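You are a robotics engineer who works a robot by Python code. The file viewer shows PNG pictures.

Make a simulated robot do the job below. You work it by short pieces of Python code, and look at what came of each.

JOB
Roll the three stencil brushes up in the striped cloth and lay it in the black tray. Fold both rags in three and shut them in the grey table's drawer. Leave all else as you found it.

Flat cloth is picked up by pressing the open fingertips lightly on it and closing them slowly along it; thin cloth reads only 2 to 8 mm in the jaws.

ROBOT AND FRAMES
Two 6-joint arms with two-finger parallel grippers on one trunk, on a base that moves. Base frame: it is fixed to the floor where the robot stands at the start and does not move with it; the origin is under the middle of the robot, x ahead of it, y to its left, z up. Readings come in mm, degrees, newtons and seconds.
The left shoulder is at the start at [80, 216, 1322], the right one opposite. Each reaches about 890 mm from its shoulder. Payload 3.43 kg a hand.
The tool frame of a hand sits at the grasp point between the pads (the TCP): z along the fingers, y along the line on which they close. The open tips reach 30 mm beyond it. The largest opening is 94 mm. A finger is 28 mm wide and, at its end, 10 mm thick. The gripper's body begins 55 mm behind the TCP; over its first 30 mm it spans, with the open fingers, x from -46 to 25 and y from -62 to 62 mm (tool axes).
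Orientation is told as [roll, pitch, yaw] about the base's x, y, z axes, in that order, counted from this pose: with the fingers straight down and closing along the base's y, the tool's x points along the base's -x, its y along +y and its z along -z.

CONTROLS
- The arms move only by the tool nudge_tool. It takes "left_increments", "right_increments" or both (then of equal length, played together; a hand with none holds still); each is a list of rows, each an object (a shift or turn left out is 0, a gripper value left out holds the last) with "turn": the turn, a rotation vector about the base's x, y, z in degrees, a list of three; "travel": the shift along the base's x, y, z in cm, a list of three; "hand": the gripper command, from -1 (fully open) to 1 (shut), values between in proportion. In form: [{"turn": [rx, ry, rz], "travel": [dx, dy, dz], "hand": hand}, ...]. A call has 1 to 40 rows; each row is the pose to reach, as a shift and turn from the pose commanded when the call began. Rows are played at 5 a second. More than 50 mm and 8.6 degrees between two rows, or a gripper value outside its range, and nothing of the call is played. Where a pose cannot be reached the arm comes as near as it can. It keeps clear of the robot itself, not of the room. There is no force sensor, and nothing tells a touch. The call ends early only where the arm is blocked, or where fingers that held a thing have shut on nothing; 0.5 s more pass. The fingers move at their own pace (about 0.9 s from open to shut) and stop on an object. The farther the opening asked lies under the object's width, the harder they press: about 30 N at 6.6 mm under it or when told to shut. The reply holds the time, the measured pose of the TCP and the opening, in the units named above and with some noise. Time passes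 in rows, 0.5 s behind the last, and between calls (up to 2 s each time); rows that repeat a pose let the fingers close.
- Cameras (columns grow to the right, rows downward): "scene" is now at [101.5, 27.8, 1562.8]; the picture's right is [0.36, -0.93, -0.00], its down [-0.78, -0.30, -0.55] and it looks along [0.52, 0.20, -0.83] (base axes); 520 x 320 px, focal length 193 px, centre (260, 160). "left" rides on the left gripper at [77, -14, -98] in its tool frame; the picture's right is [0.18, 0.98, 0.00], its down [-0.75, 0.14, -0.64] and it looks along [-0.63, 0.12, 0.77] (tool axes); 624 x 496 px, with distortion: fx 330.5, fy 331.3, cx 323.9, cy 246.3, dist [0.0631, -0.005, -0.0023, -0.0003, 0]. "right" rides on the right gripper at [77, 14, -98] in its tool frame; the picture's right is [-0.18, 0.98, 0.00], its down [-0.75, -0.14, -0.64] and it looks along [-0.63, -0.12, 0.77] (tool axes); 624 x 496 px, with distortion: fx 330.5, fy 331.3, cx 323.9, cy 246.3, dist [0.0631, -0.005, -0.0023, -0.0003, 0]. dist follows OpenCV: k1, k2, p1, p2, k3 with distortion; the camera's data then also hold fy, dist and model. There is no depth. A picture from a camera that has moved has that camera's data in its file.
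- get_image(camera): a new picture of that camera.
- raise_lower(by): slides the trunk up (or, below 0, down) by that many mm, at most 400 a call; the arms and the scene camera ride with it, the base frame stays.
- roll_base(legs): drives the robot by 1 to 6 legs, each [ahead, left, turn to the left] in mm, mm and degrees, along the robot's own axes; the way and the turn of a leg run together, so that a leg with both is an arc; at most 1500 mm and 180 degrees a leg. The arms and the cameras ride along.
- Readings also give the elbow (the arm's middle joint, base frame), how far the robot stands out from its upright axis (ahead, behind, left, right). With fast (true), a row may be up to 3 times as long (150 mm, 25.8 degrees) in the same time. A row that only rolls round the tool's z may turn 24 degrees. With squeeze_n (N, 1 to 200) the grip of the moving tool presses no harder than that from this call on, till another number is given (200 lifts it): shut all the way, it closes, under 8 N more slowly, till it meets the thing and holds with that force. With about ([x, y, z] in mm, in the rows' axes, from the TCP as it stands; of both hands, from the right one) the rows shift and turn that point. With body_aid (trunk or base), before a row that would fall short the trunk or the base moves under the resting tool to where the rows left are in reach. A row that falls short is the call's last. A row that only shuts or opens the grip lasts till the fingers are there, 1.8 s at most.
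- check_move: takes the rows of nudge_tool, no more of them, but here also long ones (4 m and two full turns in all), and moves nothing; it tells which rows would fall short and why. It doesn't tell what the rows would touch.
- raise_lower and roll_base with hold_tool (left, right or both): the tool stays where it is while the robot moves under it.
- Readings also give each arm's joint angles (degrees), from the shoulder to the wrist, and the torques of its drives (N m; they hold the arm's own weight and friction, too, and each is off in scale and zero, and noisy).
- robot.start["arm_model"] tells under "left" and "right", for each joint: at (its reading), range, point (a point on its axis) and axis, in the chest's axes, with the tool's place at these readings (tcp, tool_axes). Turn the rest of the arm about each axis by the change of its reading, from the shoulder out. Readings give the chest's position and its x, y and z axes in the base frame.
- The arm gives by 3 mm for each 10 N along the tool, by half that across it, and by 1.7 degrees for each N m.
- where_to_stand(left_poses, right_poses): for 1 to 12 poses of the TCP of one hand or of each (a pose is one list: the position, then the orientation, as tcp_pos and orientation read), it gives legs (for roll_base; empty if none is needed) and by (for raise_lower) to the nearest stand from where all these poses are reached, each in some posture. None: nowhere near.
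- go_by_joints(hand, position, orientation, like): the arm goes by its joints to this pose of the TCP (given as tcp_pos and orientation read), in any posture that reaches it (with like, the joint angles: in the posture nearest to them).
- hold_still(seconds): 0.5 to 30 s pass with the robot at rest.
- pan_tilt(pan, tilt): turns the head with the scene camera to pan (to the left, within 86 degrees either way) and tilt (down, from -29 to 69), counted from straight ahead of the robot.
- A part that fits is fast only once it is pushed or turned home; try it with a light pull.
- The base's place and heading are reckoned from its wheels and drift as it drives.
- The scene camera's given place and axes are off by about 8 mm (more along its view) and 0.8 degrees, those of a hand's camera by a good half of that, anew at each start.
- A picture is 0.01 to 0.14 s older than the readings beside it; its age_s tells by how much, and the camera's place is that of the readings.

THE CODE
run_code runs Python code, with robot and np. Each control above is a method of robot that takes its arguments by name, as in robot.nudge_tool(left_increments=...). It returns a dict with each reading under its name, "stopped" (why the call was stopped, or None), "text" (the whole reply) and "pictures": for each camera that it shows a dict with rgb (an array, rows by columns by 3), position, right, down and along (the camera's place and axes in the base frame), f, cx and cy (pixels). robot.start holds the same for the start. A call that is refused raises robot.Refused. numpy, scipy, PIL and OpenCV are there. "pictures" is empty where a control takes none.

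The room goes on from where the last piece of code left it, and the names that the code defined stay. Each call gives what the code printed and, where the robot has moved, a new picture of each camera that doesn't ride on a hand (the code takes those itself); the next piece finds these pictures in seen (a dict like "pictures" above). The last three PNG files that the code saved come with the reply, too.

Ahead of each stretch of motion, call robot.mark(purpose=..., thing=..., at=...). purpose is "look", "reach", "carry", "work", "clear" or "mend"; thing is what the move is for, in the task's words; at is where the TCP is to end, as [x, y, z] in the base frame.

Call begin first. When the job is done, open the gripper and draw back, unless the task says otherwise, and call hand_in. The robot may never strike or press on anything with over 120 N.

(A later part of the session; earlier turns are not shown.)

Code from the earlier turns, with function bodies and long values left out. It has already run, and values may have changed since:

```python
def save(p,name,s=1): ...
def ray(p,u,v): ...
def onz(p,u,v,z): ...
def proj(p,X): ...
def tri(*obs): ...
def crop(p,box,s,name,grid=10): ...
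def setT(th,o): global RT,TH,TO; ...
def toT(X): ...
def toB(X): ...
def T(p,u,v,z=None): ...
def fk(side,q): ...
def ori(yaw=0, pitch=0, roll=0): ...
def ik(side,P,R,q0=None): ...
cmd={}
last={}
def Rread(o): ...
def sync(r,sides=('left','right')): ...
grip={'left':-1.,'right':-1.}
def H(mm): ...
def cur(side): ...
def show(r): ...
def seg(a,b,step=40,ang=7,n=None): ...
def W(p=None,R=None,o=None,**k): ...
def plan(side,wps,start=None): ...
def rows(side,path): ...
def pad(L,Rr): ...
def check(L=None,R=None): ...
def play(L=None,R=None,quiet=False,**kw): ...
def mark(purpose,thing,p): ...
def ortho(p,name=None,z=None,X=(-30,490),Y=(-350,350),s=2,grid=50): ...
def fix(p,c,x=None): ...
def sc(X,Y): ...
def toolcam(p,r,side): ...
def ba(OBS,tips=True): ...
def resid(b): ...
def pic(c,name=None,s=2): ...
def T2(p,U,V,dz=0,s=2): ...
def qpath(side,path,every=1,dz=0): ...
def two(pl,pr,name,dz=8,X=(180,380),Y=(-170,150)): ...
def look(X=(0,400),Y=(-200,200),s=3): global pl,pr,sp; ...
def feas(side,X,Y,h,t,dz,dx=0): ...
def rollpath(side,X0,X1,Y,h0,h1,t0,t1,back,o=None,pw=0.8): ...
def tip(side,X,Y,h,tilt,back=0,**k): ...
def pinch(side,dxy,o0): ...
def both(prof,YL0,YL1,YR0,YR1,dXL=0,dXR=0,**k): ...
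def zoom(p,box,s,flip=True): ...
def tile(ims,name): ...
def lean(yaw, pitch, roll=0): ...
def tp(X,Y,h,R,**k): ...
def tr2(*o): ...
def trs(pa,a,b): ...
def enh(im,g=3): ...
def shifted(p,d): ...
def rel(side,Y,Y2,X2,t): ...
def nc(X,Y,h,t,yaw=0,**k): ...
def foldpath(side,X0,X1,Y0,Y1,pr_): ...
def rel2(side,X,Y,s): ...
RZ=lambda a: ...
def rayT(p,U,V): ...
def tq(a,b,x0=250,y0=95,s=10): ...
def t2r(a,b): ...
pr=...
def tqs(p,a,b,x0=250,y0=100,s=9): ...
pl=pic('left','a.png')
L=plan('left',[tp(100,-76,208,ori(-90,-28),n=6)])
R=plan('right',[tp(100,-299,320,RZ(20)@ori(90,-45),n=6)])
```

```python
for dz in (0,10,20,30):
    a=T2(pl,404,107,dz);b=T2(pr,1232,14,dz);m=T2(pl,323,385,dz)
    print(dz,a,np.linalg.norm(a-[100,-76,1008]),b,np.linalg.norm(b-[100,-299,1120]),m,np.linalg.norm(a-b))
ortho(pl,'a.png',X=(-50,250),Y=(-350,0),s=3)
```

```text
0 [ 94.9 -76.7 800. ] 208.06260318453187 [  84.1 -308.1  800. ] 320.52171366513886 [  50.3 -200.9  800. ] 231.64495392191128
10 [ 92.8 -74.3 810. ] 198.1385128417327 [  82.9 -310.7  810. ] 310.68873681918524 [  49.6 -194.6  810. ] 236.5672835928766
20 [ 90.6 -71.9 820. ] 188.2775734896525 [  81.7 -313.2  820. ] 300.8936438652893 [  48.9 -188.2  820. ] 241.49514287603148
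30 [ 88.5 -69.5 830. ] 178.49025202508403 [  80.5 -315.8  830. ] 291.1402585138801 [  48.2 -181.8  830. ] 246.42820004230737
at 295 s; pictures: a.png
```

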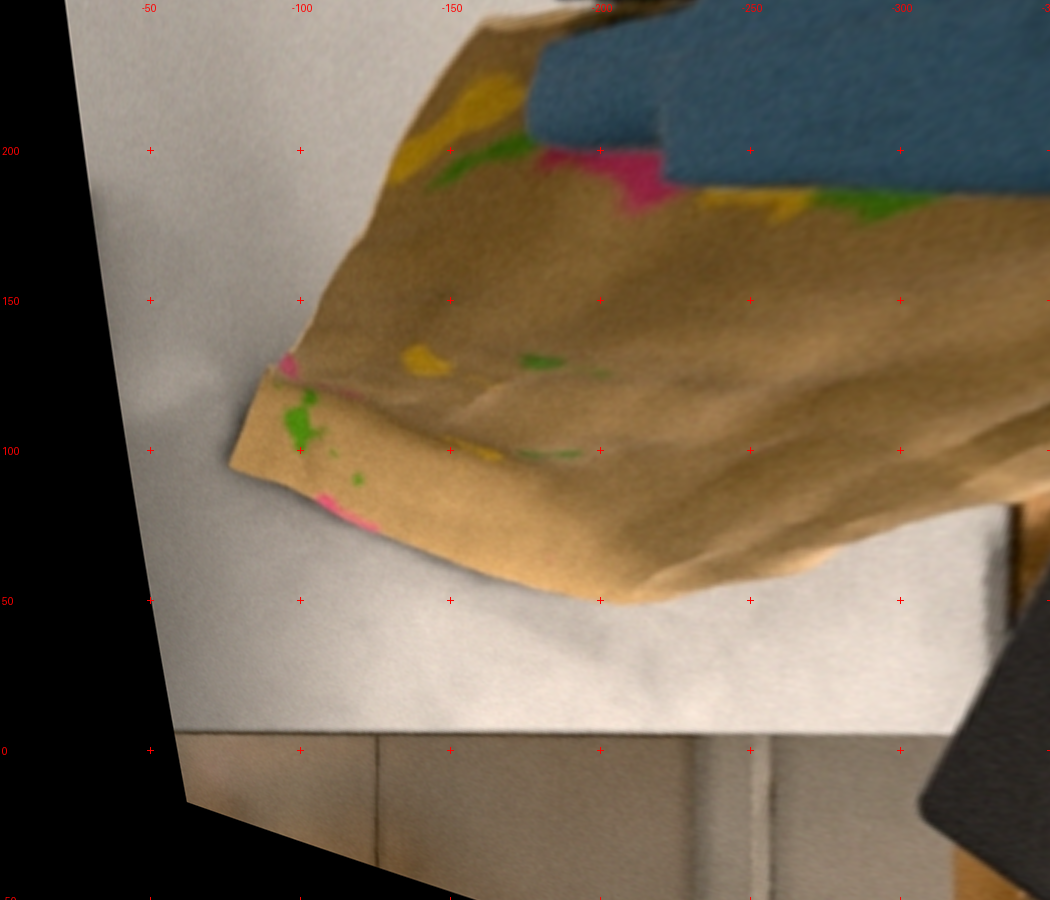

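```python
mark('carry','tan rag',cur('left')[0]-[170,0,0])
r=robot.roll_base(legs=[[-170,0,0]]);show(r);print(r['text'][:200])
sync(r)
look(X=(-250,250),Y=(-400,250),s=2)
```

```text
l [ -76.5  -76.3 1032.9] rpy [ 27.8   0.  -90.2] open 2.7 q [-47, 16, 0, 109, -20, -104, -52]
r [ -81.2 -306.7 1139.4] rpy [-44.5  -0.2 110. ] open 2.7 q [33, 6, 0, 139, 36, -110, -118]
t 296.9 chest [-538.    12.1 1401.8] stopped None
clock: 296.9
left_tcp_pos: [700.0, -101.1, 1032.9]
left_orientation: [27.8, 0.0, -67.2]
left_opening: 2.7
left_joint angles: [-46.9, 16.3, 0.0, 108.7, -20.5, -103.8, -52.3]
left_joint torques: [0.45,
at 299 s; pictures: scene, a.png, b.png, c.png
```

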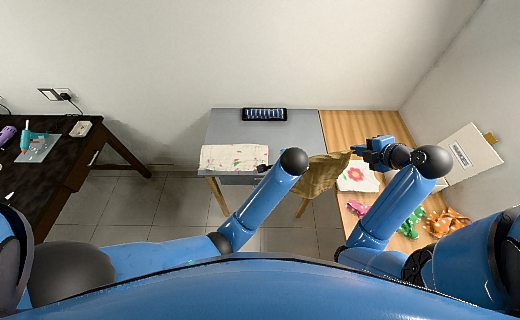

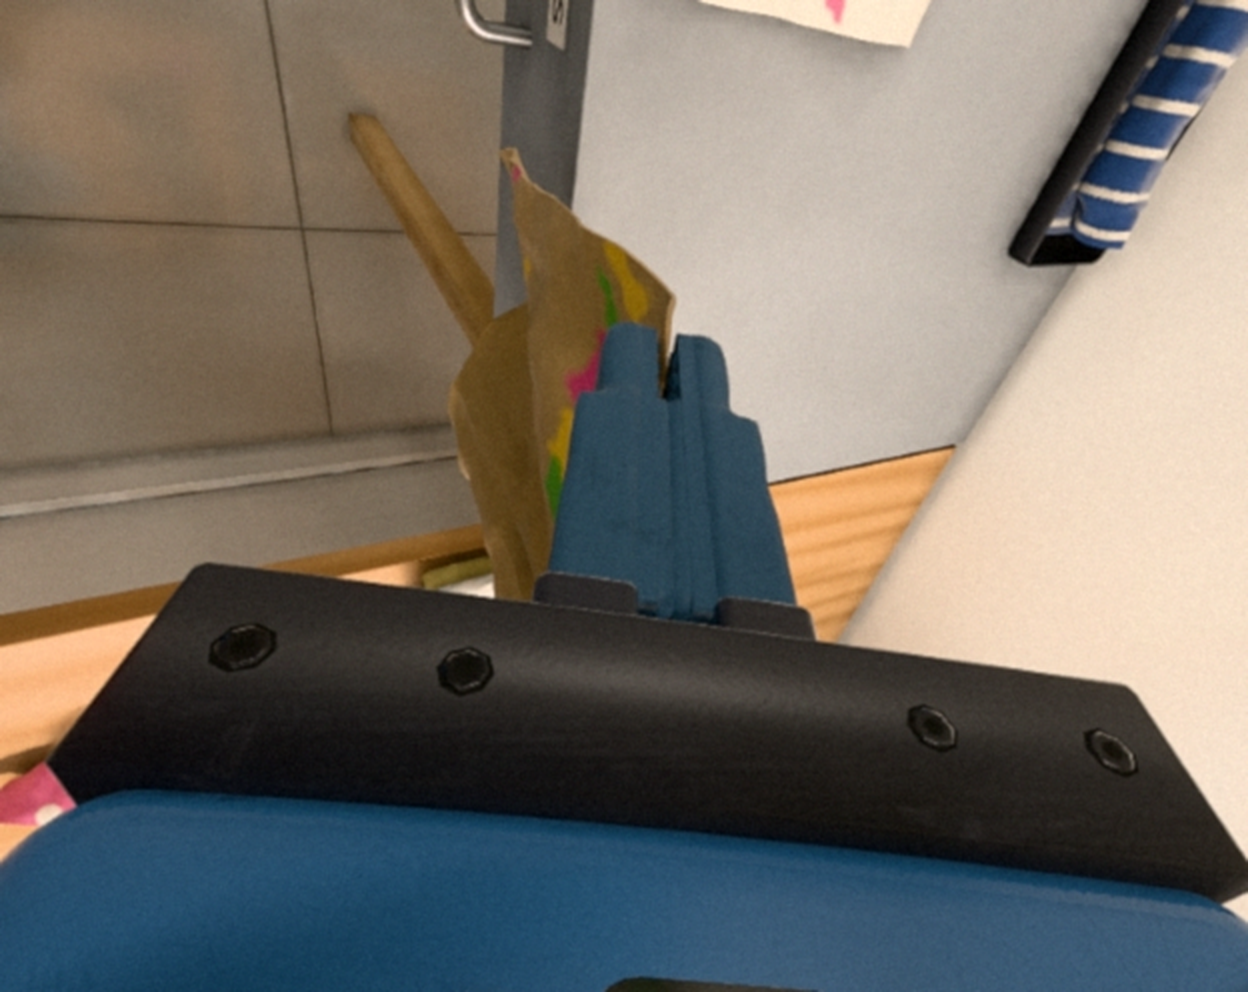

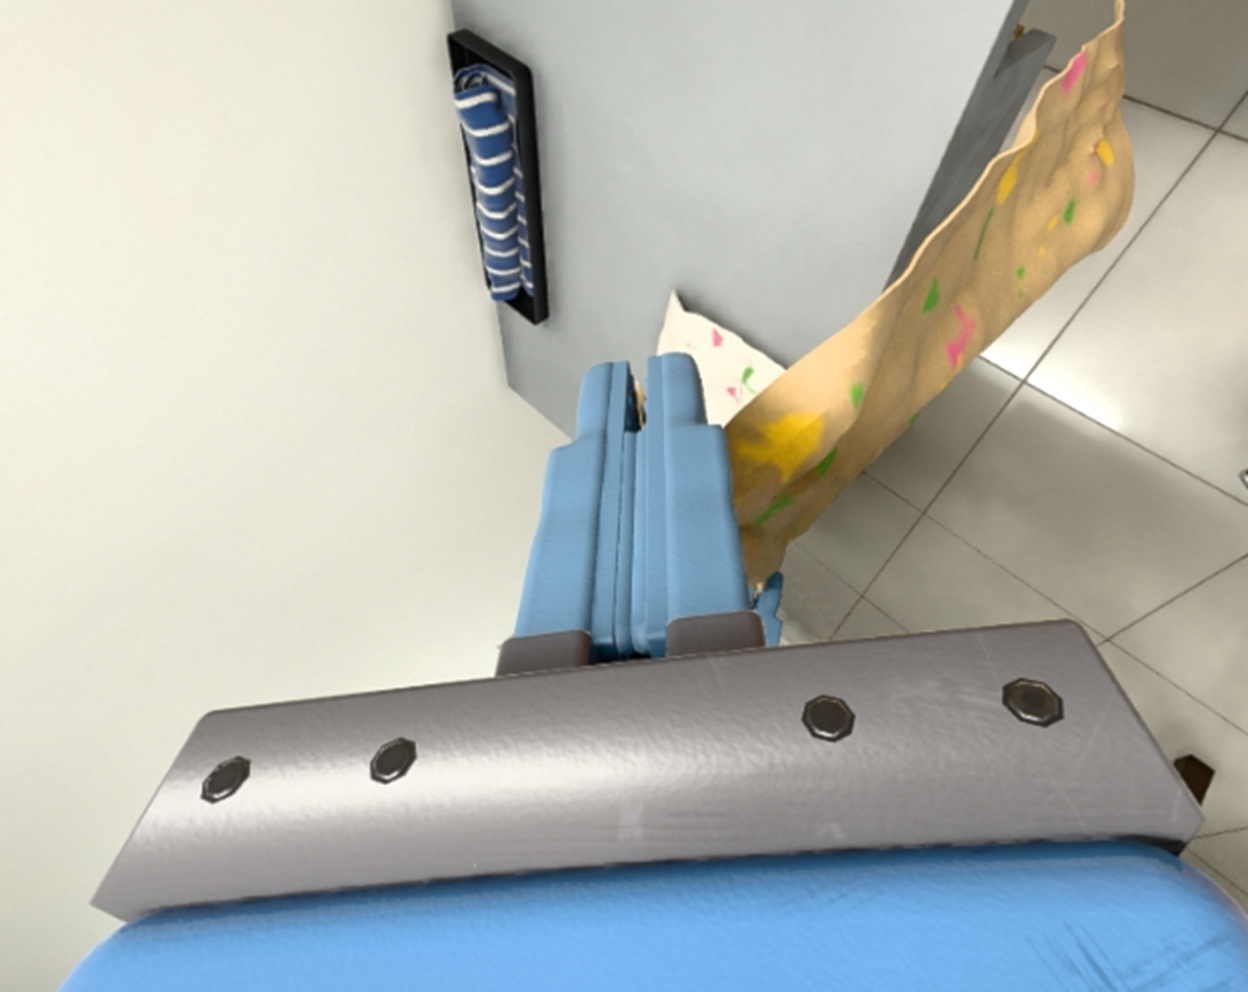

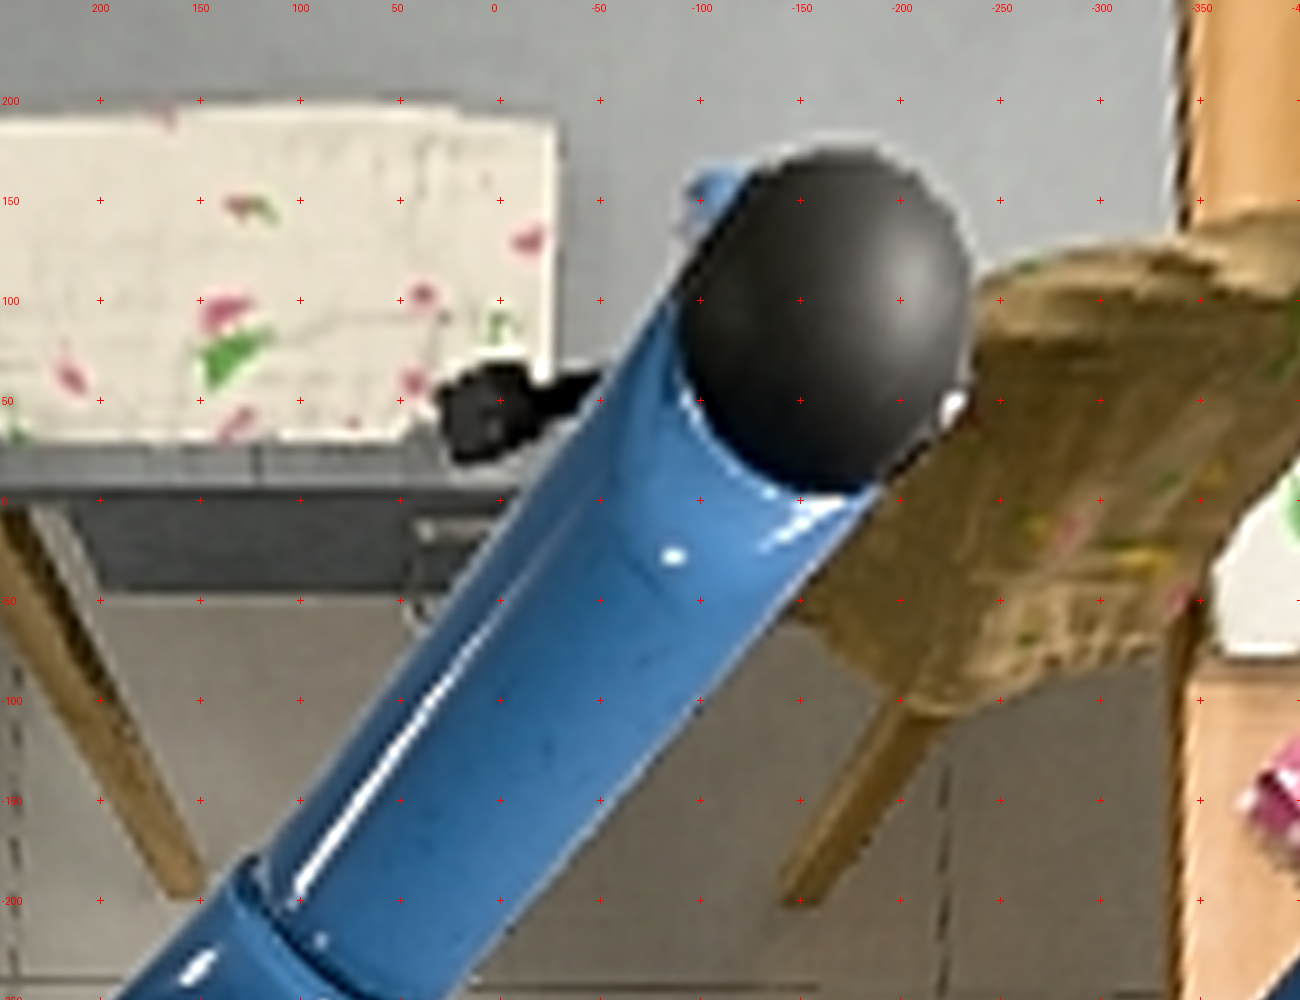

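```python
ch=toT(last['chest position'])
def ikq(side,w,dz=0,dx=0,q0=None):
    q,e=ik(side,w['p']-ch-[dx,0,dz],w['R'],q0 if q0 is not None else last[side+'_joint angles']);return q.round().astype(int).tolist(),round(e,1)
PL=[(-45,178,-28),(-15,166,-28),(20,156,-28),(60,138,-28),(100,112,-30),(138,82,-32),(168,55,-34),(190,32,-35),(203,15,-35)]
PR=[(-48,288,20,-45),(-17,276,17,-45),(25,265,14,-45),(62,250,11,-45),(100,232,9,-45),(135,205,7,-45),(172,178,5,-45),(205,147,4,-45),(235,118,2,-45),(260,92,0,-46),(290,50,0,-48),(308,20,0,-50)]
for dz in (0,-120,-200):
    print('dz',dz)
    for X,h,t in PL: print(' L',X,h,ikq('left',tp(X,-76,h,ori(-90,t)),dz))
    for X,h,z,t in PR: print(' R',X,h,ikq('right',tp(X,-300,h,RZ(z)@ori(90,t)),dz))
for dz in (-200,-300,-370):
    for X in (120,160,180,200,220): print(dz,X,ikq('right',tp(X,-290,0,ori(90,0)),dz),ikq('left',tp(X,-85,0,ori(-90,0)),dz))
for dz in (0,-10,-20,-30): print(T2(pl,505,152,dz))
```

```text
dz 0
 L -45 178 ([-45, 16, 0, 103, -20, -98, -51], np.float64(0.0))
 L -15 166 ([-42, 18, 0, 97, -18, -94, -52], np.float64(0.0))
 L 20 156 ([-40, 22, 0, 90, -17, -90, -54], np.float64(0.0))
 L 60 138 ([-37, 26, 0, 80, -16, -83, -55], np.float64(0.0))
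 L 100 112 ([-35, 30, 0, 67, -17, -73, -54], np.float64(0.0))
 L 138 82 ([-33, 37, 0, 51, -19, -61, -52], np.float64(0.0))
 L 168 55 ([-32, 46, 0, 26, -24, -46, -46], np.float64(0.0))
 L 190 32 ([-30, 51, 0, 12, -29, -34, -41], np.float64(19.6))
 L 203 15 ([-29, 50, 0, 12, -28, -31, -41], np.float64(36.6))
 R -48 288 ([31, 3, 0, 135, 34, -103, -122], np.float64(0.0))
 R -17 276 ([27, 5, 0, 130, 30, -98, -120], np.float64(0.0))
 R 25 265 ([23, 8, 0, 123, 25, -93, -117], np.float64(0.0))
 R 62 250 ([20, 11, 0, 116, 21, -87, -114], np.float64(0.0))
 R 100 232 ([17, 14, 0, 108, 18, -81, -112], np.float64(0.0))
 R 135 205 ([15, 17, 0, 99, 16, -74, -111], np.float64(0.0))
 R 172 178 ([13, 21, 0, 88, 14, -66, -109], np.float64(0.0))
 R 205 147 ([12, 26, 0, 75, 14, -57, -109], np.float64(0.0))
 R 235 118 ([11, 31, 0, 61, 12, -48, -107], np.float64(0.0))
 R 260 92 ([10, 37, 0, 45, 12, -37, -106], np.float64(0.0))
 R 290 50 ([9, 50, 0, 12, 25, -15, -120], np.float64(18.7))
 R 308 20 ([9, 48, 0, 12, 29, -11, -124], np.float64(49.6))
dz -120
 L -45 178 ([-45, 25, 0, 113, -22, -115, -58], np.float64(4.1))
 L -15 166 ([-42, 27, 0, 107, -20, -112, -59], np.float64(0.0))
 L 20 156 ([-40, 30, 0, 101, -18, -107, -60], np.float64(0.0))
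 L 60 138 ([-37, 32, 0, 92, -17, -101, -60], np.float64(0.0))
 L 100 112 ([-35, 34, 0, 83, -16, -92, -60], np.float64(0.0))
 L 138 82 ([-33, 37, 0, 71, -17, -81, -59], np.float64(0.0))
 L 168 55 ([-32, 40, 0, 60, -18, -71, -57], np.float64(0.0))
 L 190 32 ([-31, 44, 0, 49, -19, -63, -55], np.float64(0.0))
 L 203 15 ([-30, 48, 0, 38, -20, -57, -53], np.float64(0.0))
 R -48 288 ([32, 17, 0, 142, 41, -115, -109], np.float64(21.9))
 R -17 276 ([28, 20, 0, 138, 34, -115, -108], np.float64(9.2))
 R 25 265 ([23, 23, 0, 131, 27, -113, -107], np.float64(0.0))
 R 62 250 ([20, 24, 0, 124, 22, -106, -106], np.float64(0.0))
 R 100 232 ([17, 25, 0, 117, 18, -100, -106], np.float64(0.0))
 R 135 205 ([15, 26, 0, 109, 16, -92, -106], np.float64(0.0))
 R 172 178 ([13, 28, 0, 99, 13, -84, -105], np.float64(0.0))
 R 205 147 ([12, 30, 0, 89, 12, -76, -104], np.float64(0.0))
 R 235 118 ([11, 33, 0, 79, 10, -68, -103], np.float64(0.0))
 R 260 92 ([10, 36, 0, 69, 8, -60, -101], np.float64(0.0))
 R 290 50 ([10, 40, 0, 52, 10, -45, -103], np.float64(0.0))
 R 308 20 ([9, 46, 0, 35, 13, -32, -107], np.float64(0.0))
dz -200
 L -45 178 ([-46, 29, 0, 118, -26, -115, -63], np.float64(39.2))
 L -15 166 ([-43, 32, 0, 112, -23, -115, -63], np.float64(25.4))
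 L 20 156 ([-40, 36, 0, 104, -20, -115, -63], np.float64(9.7))
 L 60 138 ([-37, 39, 0, 96, -18, -111, -63], np.float64(0.0))
 L 100 112 ([-35, 40, 0, 88, -17, -102, -63], np.float64(0.0))
 L 138 82 ([-33, 41, 0, 79, -17, -92, -62], np.float64(0.0))
 L 168 55 ([-32, 43, 0, 70, -17, -83, -61], np.float64(0.0))
 L 190 32 ([-31, 45, 0, 62, -18, -76, -60], np.float64(0.0))
 L 203 15 ([-30, 47, 0, 55, -18, -71, -59], np.float64(0.0))
 R -48 288 ([35, 26, 0, 143, 51, -115, -100], np.float64(51.5))
 R -17 276 ([30, 28, 0, 139, 41, -115, -101], np.float64(40.5))
 R 25 265 ([24, 31, 0, 132, 32, -115, -101], np.float64(25.4))
 R 62 250 ([20, 34, 0, 126, 24, -115, -101], np.float64(8.4))
 R 100 232 ([17, 36, 0, 119, 20, -111, -102], np.float64(0.0))
 R 135 205 ([15, 35, 0, 112, 16, -103, -102], np.float64(0.0))
 R 172 178 ([13, 36, 0, 103, 13, -95, -102], np.float64(0.0))
 R 205 147 ([12, 36, 0, 95, 11, -87, -102], np.float64(0.0))
 R 235 118 ([11, 38, 0, 86, 9, -80, -101], np.float64(0.0))
 R 260 92 ([10, 39, 0, 78, 8, -72, -99], np.float64(0.0))
 R 290 50 ([10, 41, 0, 65, 8, -59, -101], np.float64(0.0))
 R 308 20 ([9, 43, 0, 55, 9, -49, -102], np.float64(0.0))
-200 120 ([9, 43, 0, 67, 0, -110, -98], np.float64(0.0)) ([-28, 63, 0, 27, 0, -90, -62], np.float64(0.0))
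-200 160 ([8, 51, 0, 51, 0, -102, -98], np.float64(0.0)) ([-27, 70, 0, 12, 0, -79, -63], np.float64(20.4))
-200 180 ([8, 57, 0, 39, 0, -96, -98], np.float64(0.0)) ([-26, 70, 0, 12, 0, -76, -64], np.float64(32.9))
-200 200 ([7, 70, 0, 12, 0, -82, -97], np.float64(0.5)) ([-25, 71, 0, 12, 0, -74, -65], np.float64(45.6))
-200 220 ([7, 70, 0, 12, 0, -80, -97], np.float64(14.2)) ([-25, 71, 0, 12, 0, -72, -65], np.float64(58.4))
-300 120 ([9, 49, 0, 71, 0, -115, -98], np.float64(33.7)) ([-28, 64, 0, 42, 0, -107, -62], np.float64(0.0))
-300 160 ([8, 56, 0, 59, 0, -115, -98], np.float64(2.2)) ([-27, 79, 0, 12, 0, -89, -63], np.float64(8.4))
-300 180 ([8, 61, 0, 50, 0, -111, -98], np.float64(0.0)) ([-26, 79, 0, 12, 0, -87, -64], np.float64(21.0))
-300 200 ([7, 67, 0, 38, 0, -104, -97], np.float64(0.0)) ([-25, 79, 0, 12, 0, -84, -65], np.float64(33.6))
-300 220 ([7, 79, 0, 12, 0, -91, -97], np.float64(2.2)) ([-25, 79, 0, 12, 0, -82, -65], np.float64(46.4))
-370 120 ([9, 57, 0, 65, 0, -115, -98], np.float64(66.2)) ([-28, 69, 0, 45, 0, -114, -62], np.float64(0.0))
-370 160 ([8, 68, 0, 46, 0, -115, -98], np.float64(28.8)) ([-27, 84, 0, 12, 0, -96, -63], np.float64(6.2))
-370 180 ([8, 68, 0, 46, 0, -115, -98], np.float64(9.9)) ([-26, 84, 0, 12, 0, -93, -64], np.float64(18.7))
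-370 200 ([7, 71, 0, 40, 0, -112, -97], np.float64(0.0)) ([-25, 84, 0, 12, 0, -90, -65], np.float64(31.3))
-370 220 ([7, 83, 0, 15, 0, -98, -97], np.float64(0.0)) ([-25, 84, 0, 12, 0, -88, -65], np.float64(44.0))
[-30.5 -91.1 800. ]
[-27.  -93.9 790. ]
[-23.5 -96.8 780. ]
[-20.  -99.6 770. ]
at 299 s; pictures: none, as the robot has not moved
```

```python
PL=[(-48,180,-28),(-15,166,-28),(20,156,-28),(60,138,-28),(102,112,-30),(140,82,-32)]
PR=[(-50,290,20,-45),(-15,276,17,-45),(25,264,14,-45),(85,241,10,-45),(150,205,6,-45),(212,156,4,-45)]
ns=[2,2,2,2,3,3]
L=plan('left',[tp(X,-76,h,ori(-90,t),n=n) for (X,h,t),n in zip(PL,ns)])
R=plan('right',[tp(X,-300,h,RZ(z)@ori(90,t),n=n) for (X,h,z,t),n in zip(PR,ns)])
r=check(L,R)
if 'every row' in r['text']:
    mark('carry','tan rag',L[-1][0])
    play(L,R)
    look(X=(-100,350),Y=(-400,100),s=2)
```

```text
every row is in reach
l [120.6 -76.2 909.6] rpy [ 32.2   0.  -90.1] open 2.7 q [-33, 37, 0, 50, -19, -61, -52]
r [ 186.8 -301.3  978.8] rpy [-45.2   0.1  93.9] open 2.7 q [12, 27, 0, 75, 13, -58, -109]
t 306.1 chest [-542.6   12.2 1401.8] stopped None
at 307 s; pictures: scene, a.png, b.png, c.png
```

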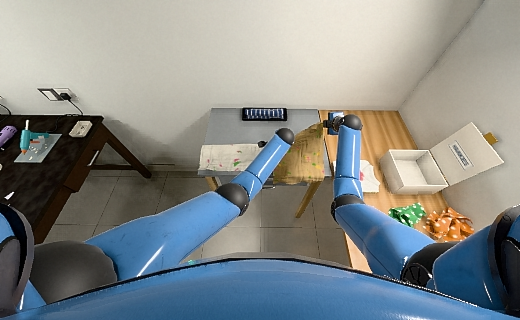

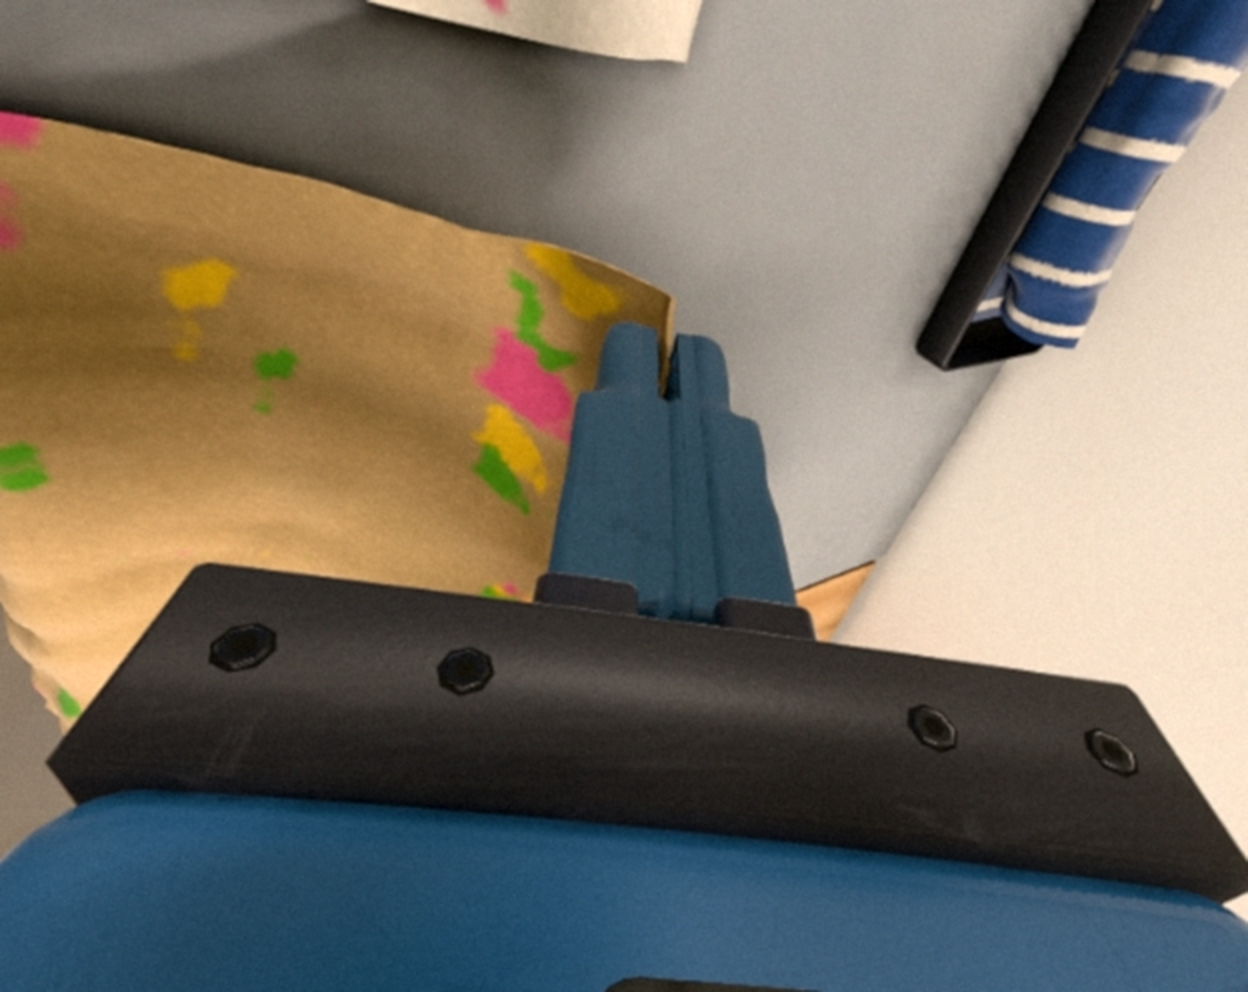

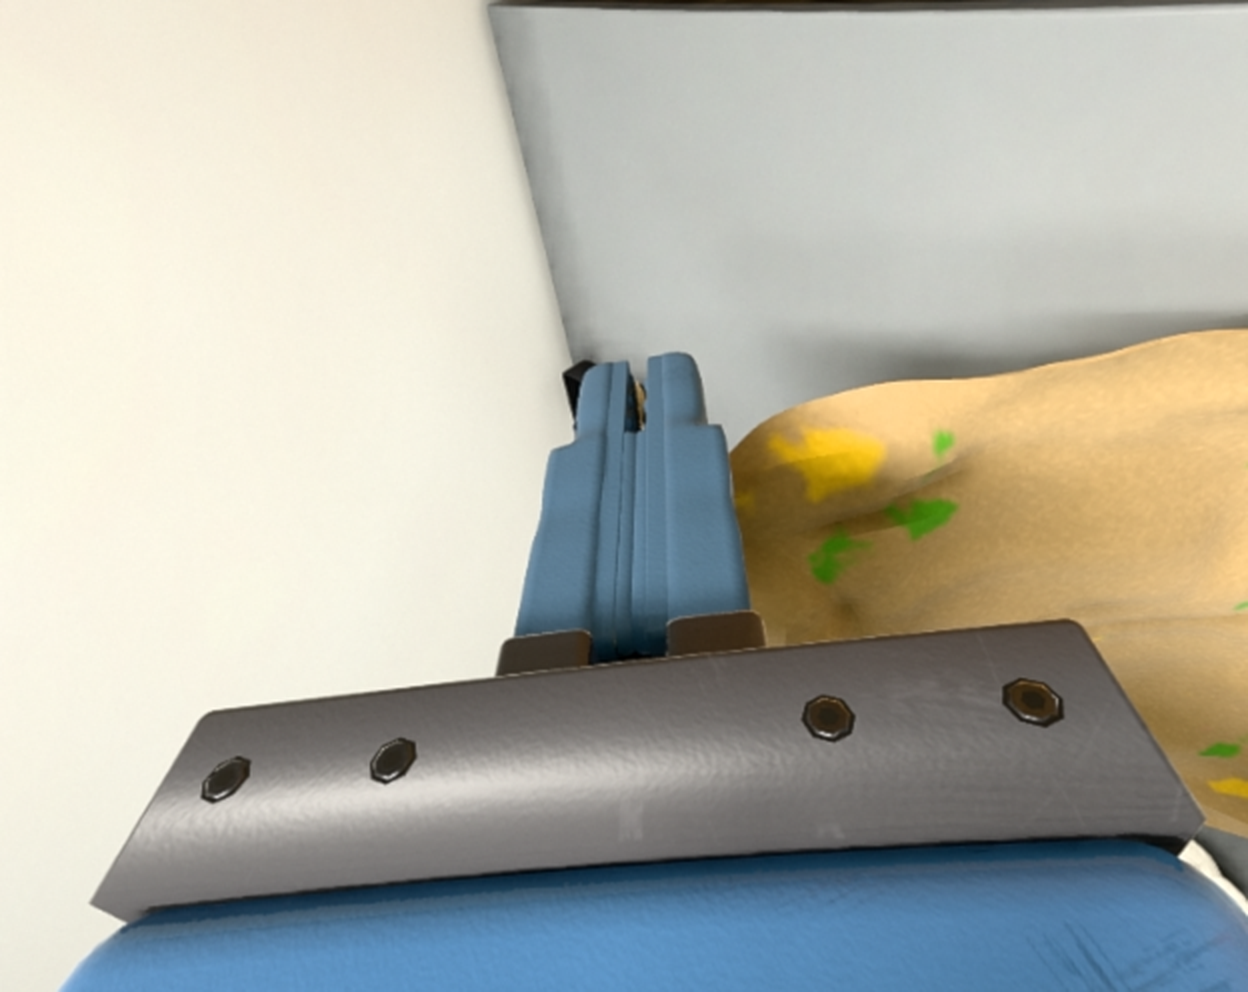

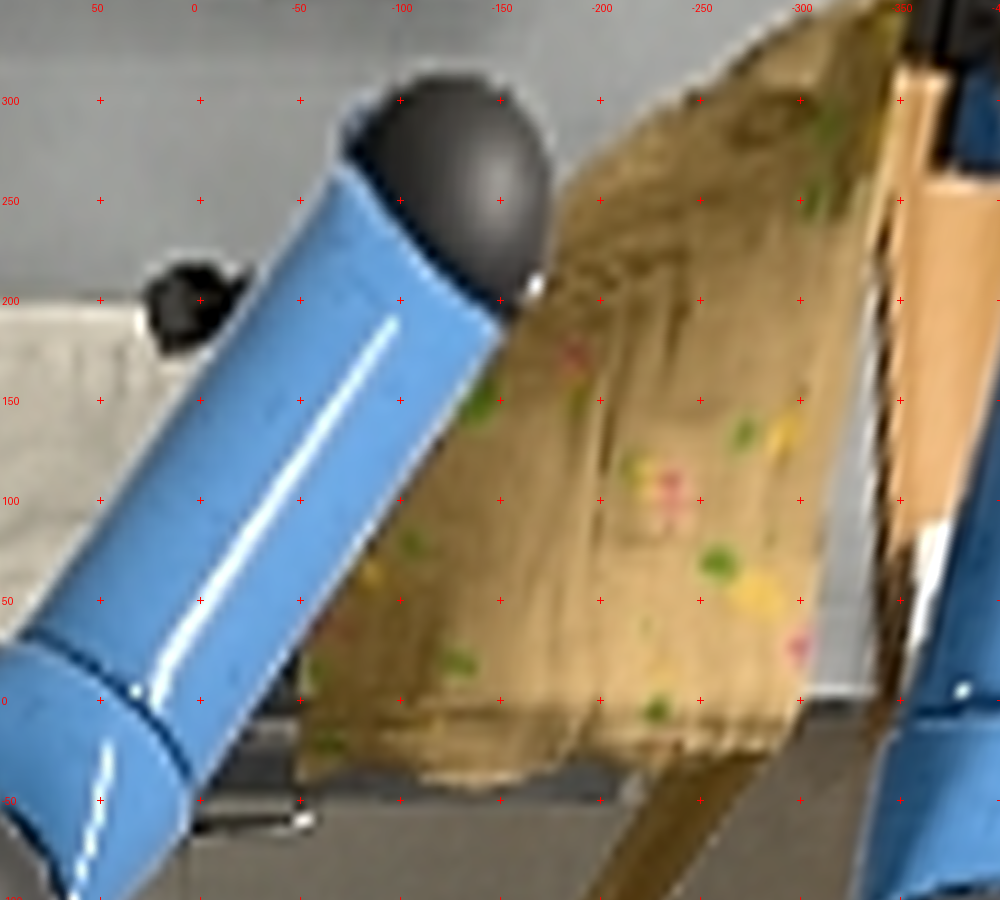

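```python
mark('carry','tan rag',cur('left')[0])
r=robot.raise_lower(by=-200,hold_tool='both');show(r);sync(r)
ch=toT(last['chest position'])
PL=[(170,56,-33),(194,34,-35),(212,18,-35)]
PR=[(260,104,2,-46),(296,56,0,-48),(318,22,0,-48)]
ns=[3,3,3]
L=plan('left',[tp(X,-76,h,ori(-90,t),n=n) for (X,h,t),n in zip(PL,ns)])
R=plan('right',[tp(X,-301,h,RZ(z)@ori(90,t),n=n) for (X,h,z,t),n in zip(PR,ns)])
r=check(L,R)
if 'every row' in r['text']:
    mark('carry','tan rag',L[-1][0])
    play(L,R)
look(X=(-100,400),Y=(-400,100),s=2)
```

```text
l [121.3 -76.6 909.5] rpy [ 32.1   0.  -90. ] open 2.7 q [-33, 42, 0, 78, -17, -92, -62]
r [ 186.5 -301.9  978.9] rpy [-45.2   0.1  93.9] open 2.7 q [12, 38, 0, 94, 11, -88, -102]
t 310.3 chest [-542.5   12.1 1202. ] stopped None
every row is in reach
l [193.8 -75.6 842.5] rpy [ 35.1   0.2 -89.9] open 2.7 q [-30, 50, 0, 50, -18, -69, -59]
r [ 295.4 -301.1  841.9] rpy [-48.    0.   90.1] open 2.7 q [10, 48, 0, 48, 9, -48, -102]
t 312.9 chest [-542.9   12.2 1202. ] stopped None
at 313 s; pictures: scene, a.png, b.png, c.png
```

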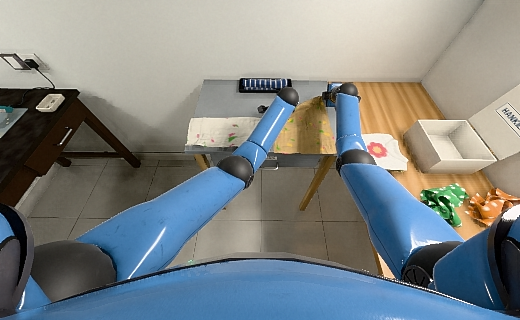

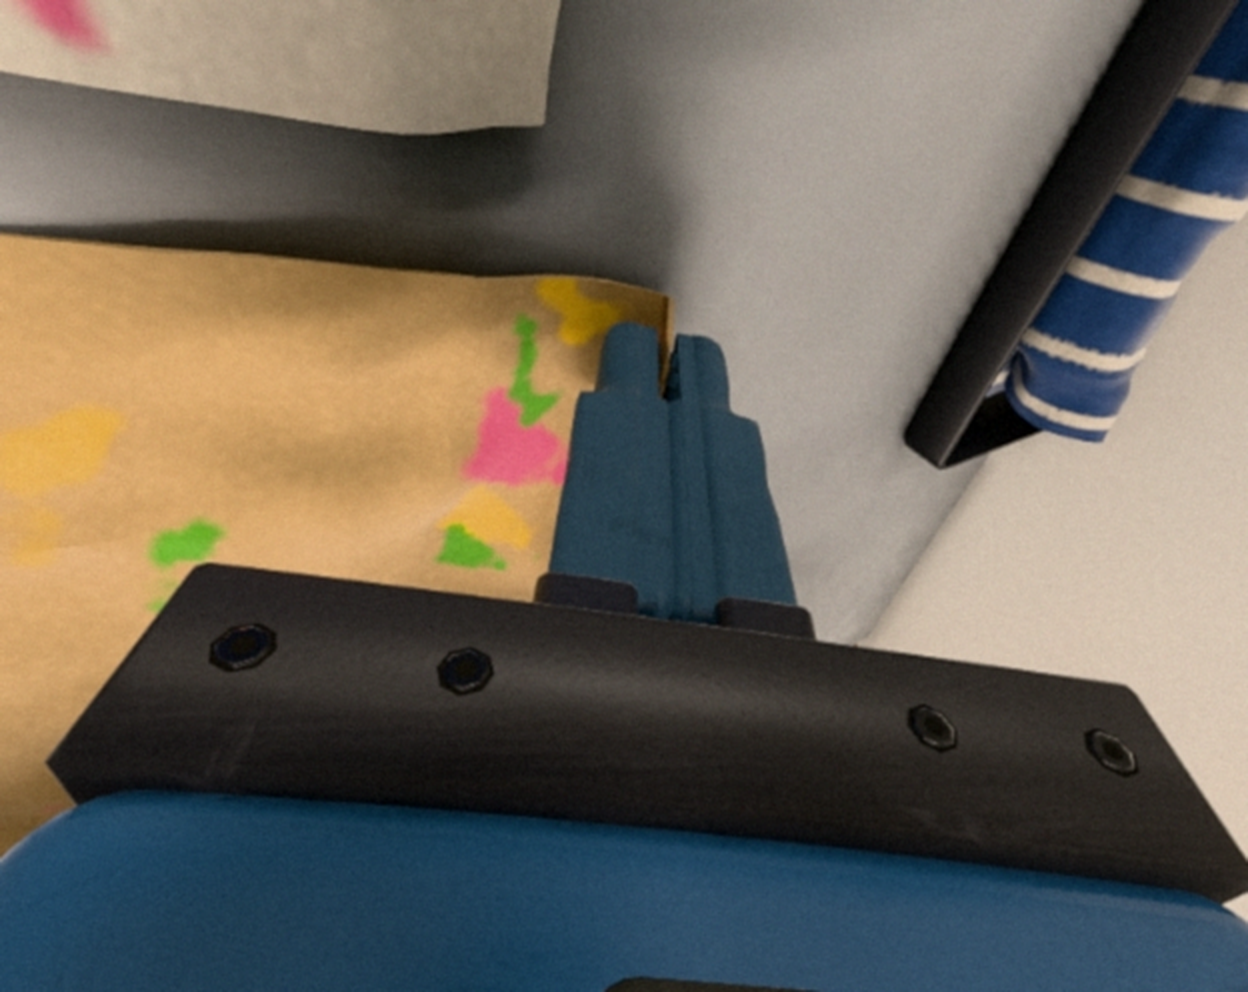

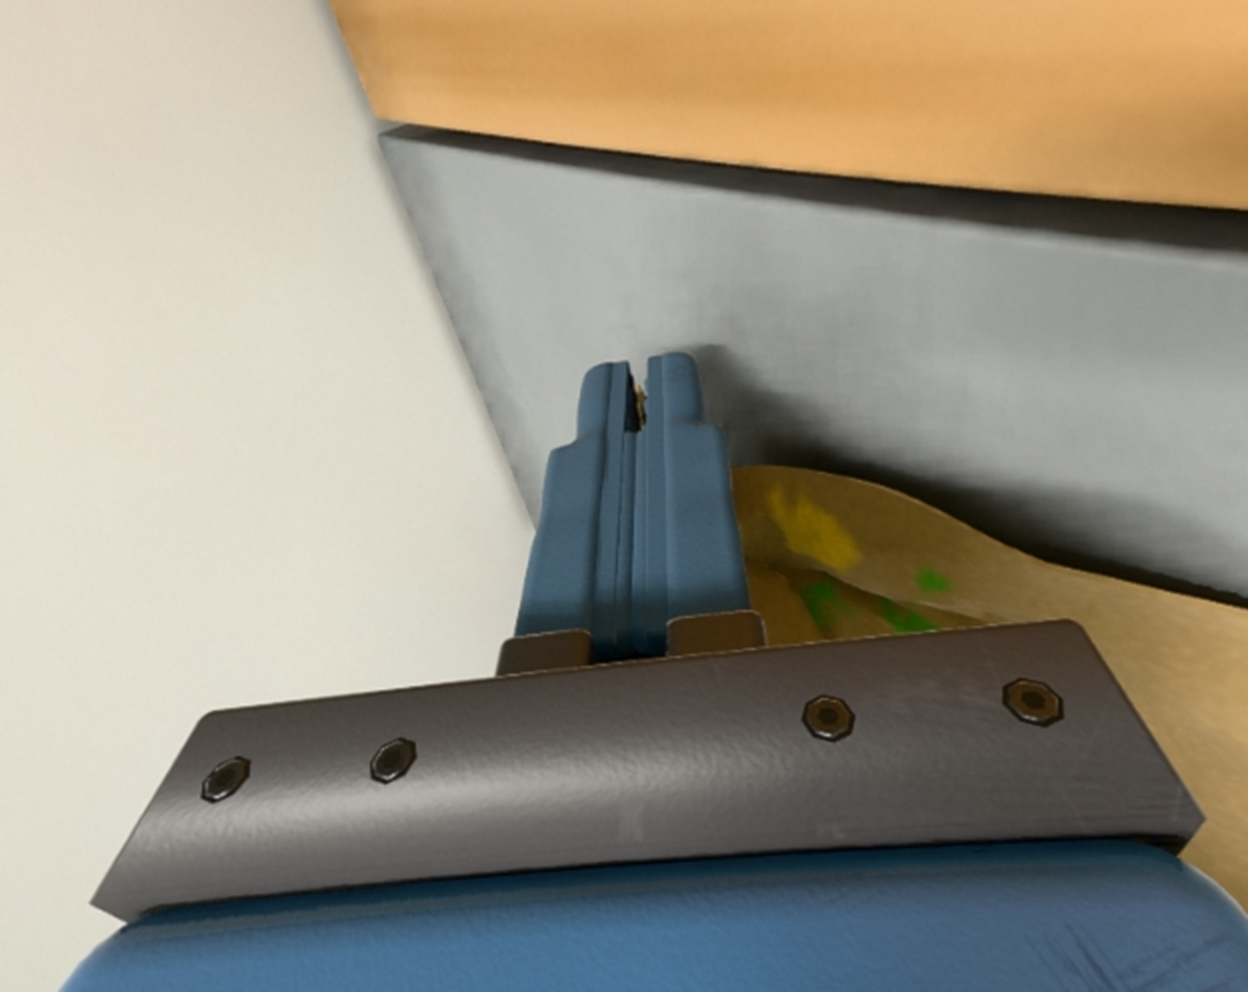

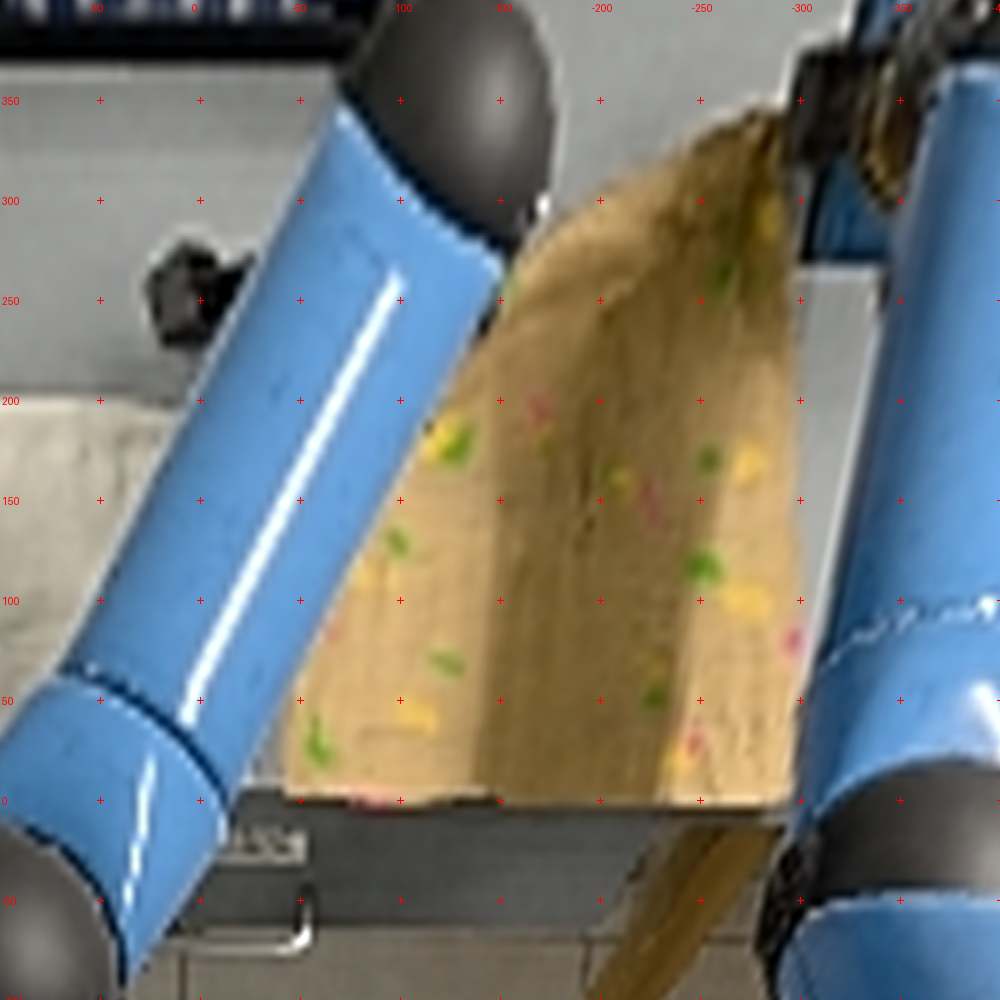

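```python
L=plan('left',[tip('left',215,-76,8,-35,n=1),tip('left',215,-76,8,-35,o=20,n=2),tip('left',215,-76,8,-35,back=45,n=2)])
R=plan('right',[tip('right',324,-301,9,-48,n=1),tip('right',324,-301,9,-48,o=20,n=2),tip('right',324,-301,9,-48,back=45,n=2)])
L2=plan('left',[tip('left',100,-50,80,-38,o=28,n=3,soft=1),tip('left',-15,-15,55,-42,o=34,n=3,soft=1),tip('left',-62,-5,15,-45,n=2,soft=1),tip('left',-72,-5,-28,-45,n=2)],start=L[-1])
R2=plan('right',[tip('right',215,-292,95,-28,o=30,n=4,soft=1),tip('right',110,-280,85,0,o=40,n=6)],start=R[-1])
r=check(L+L2,R+R2)
if 'every row' in r['text']:
    mark('clear','tan rag',L[-1][0]);play(L,R,quiet=True)
    print(last['left_opening'],last['right_opening'])
    look(X=(-100,400),Y=(-400,100),s=2)
```

```text
right hand would fall short: row 14, 15 (row 14: joint 5 at its end (1 is at the shoulder); short by 10.0 mm and 3.0 degrees; the last pose is in reach with the trunk moved by 100.0 mm; with body_aid the robot looks for a place from which the rows are in reach)
at 313 s; pictures: scene
```

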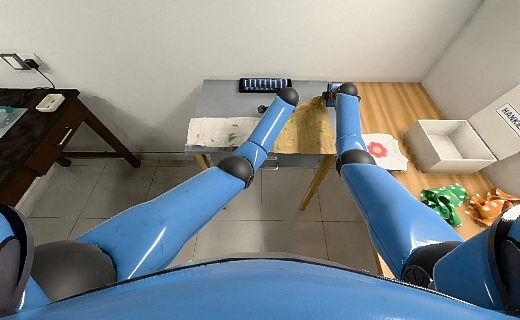

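```python
R2=plan('right',[tip('right',215,-292,85,-30,o=30,n=4,soft=1),tip('right',120,-280,70,-14,o=40,n=5)],start=R[-1])
r=check(L+L2,R+R2)
if 'every row' in r['text']:
    mark('clear','tan rag',L[-1][0]);play(L,R,quiet=True)
    print(last['left_opening'],last['right_opening'])
    look(X=(-100,400),Y=(-400,100),s=2)
```

```text
every row is in reach
20.0 19.7
at 316 s; pictures: scene, a.png, b.png, c.png
```

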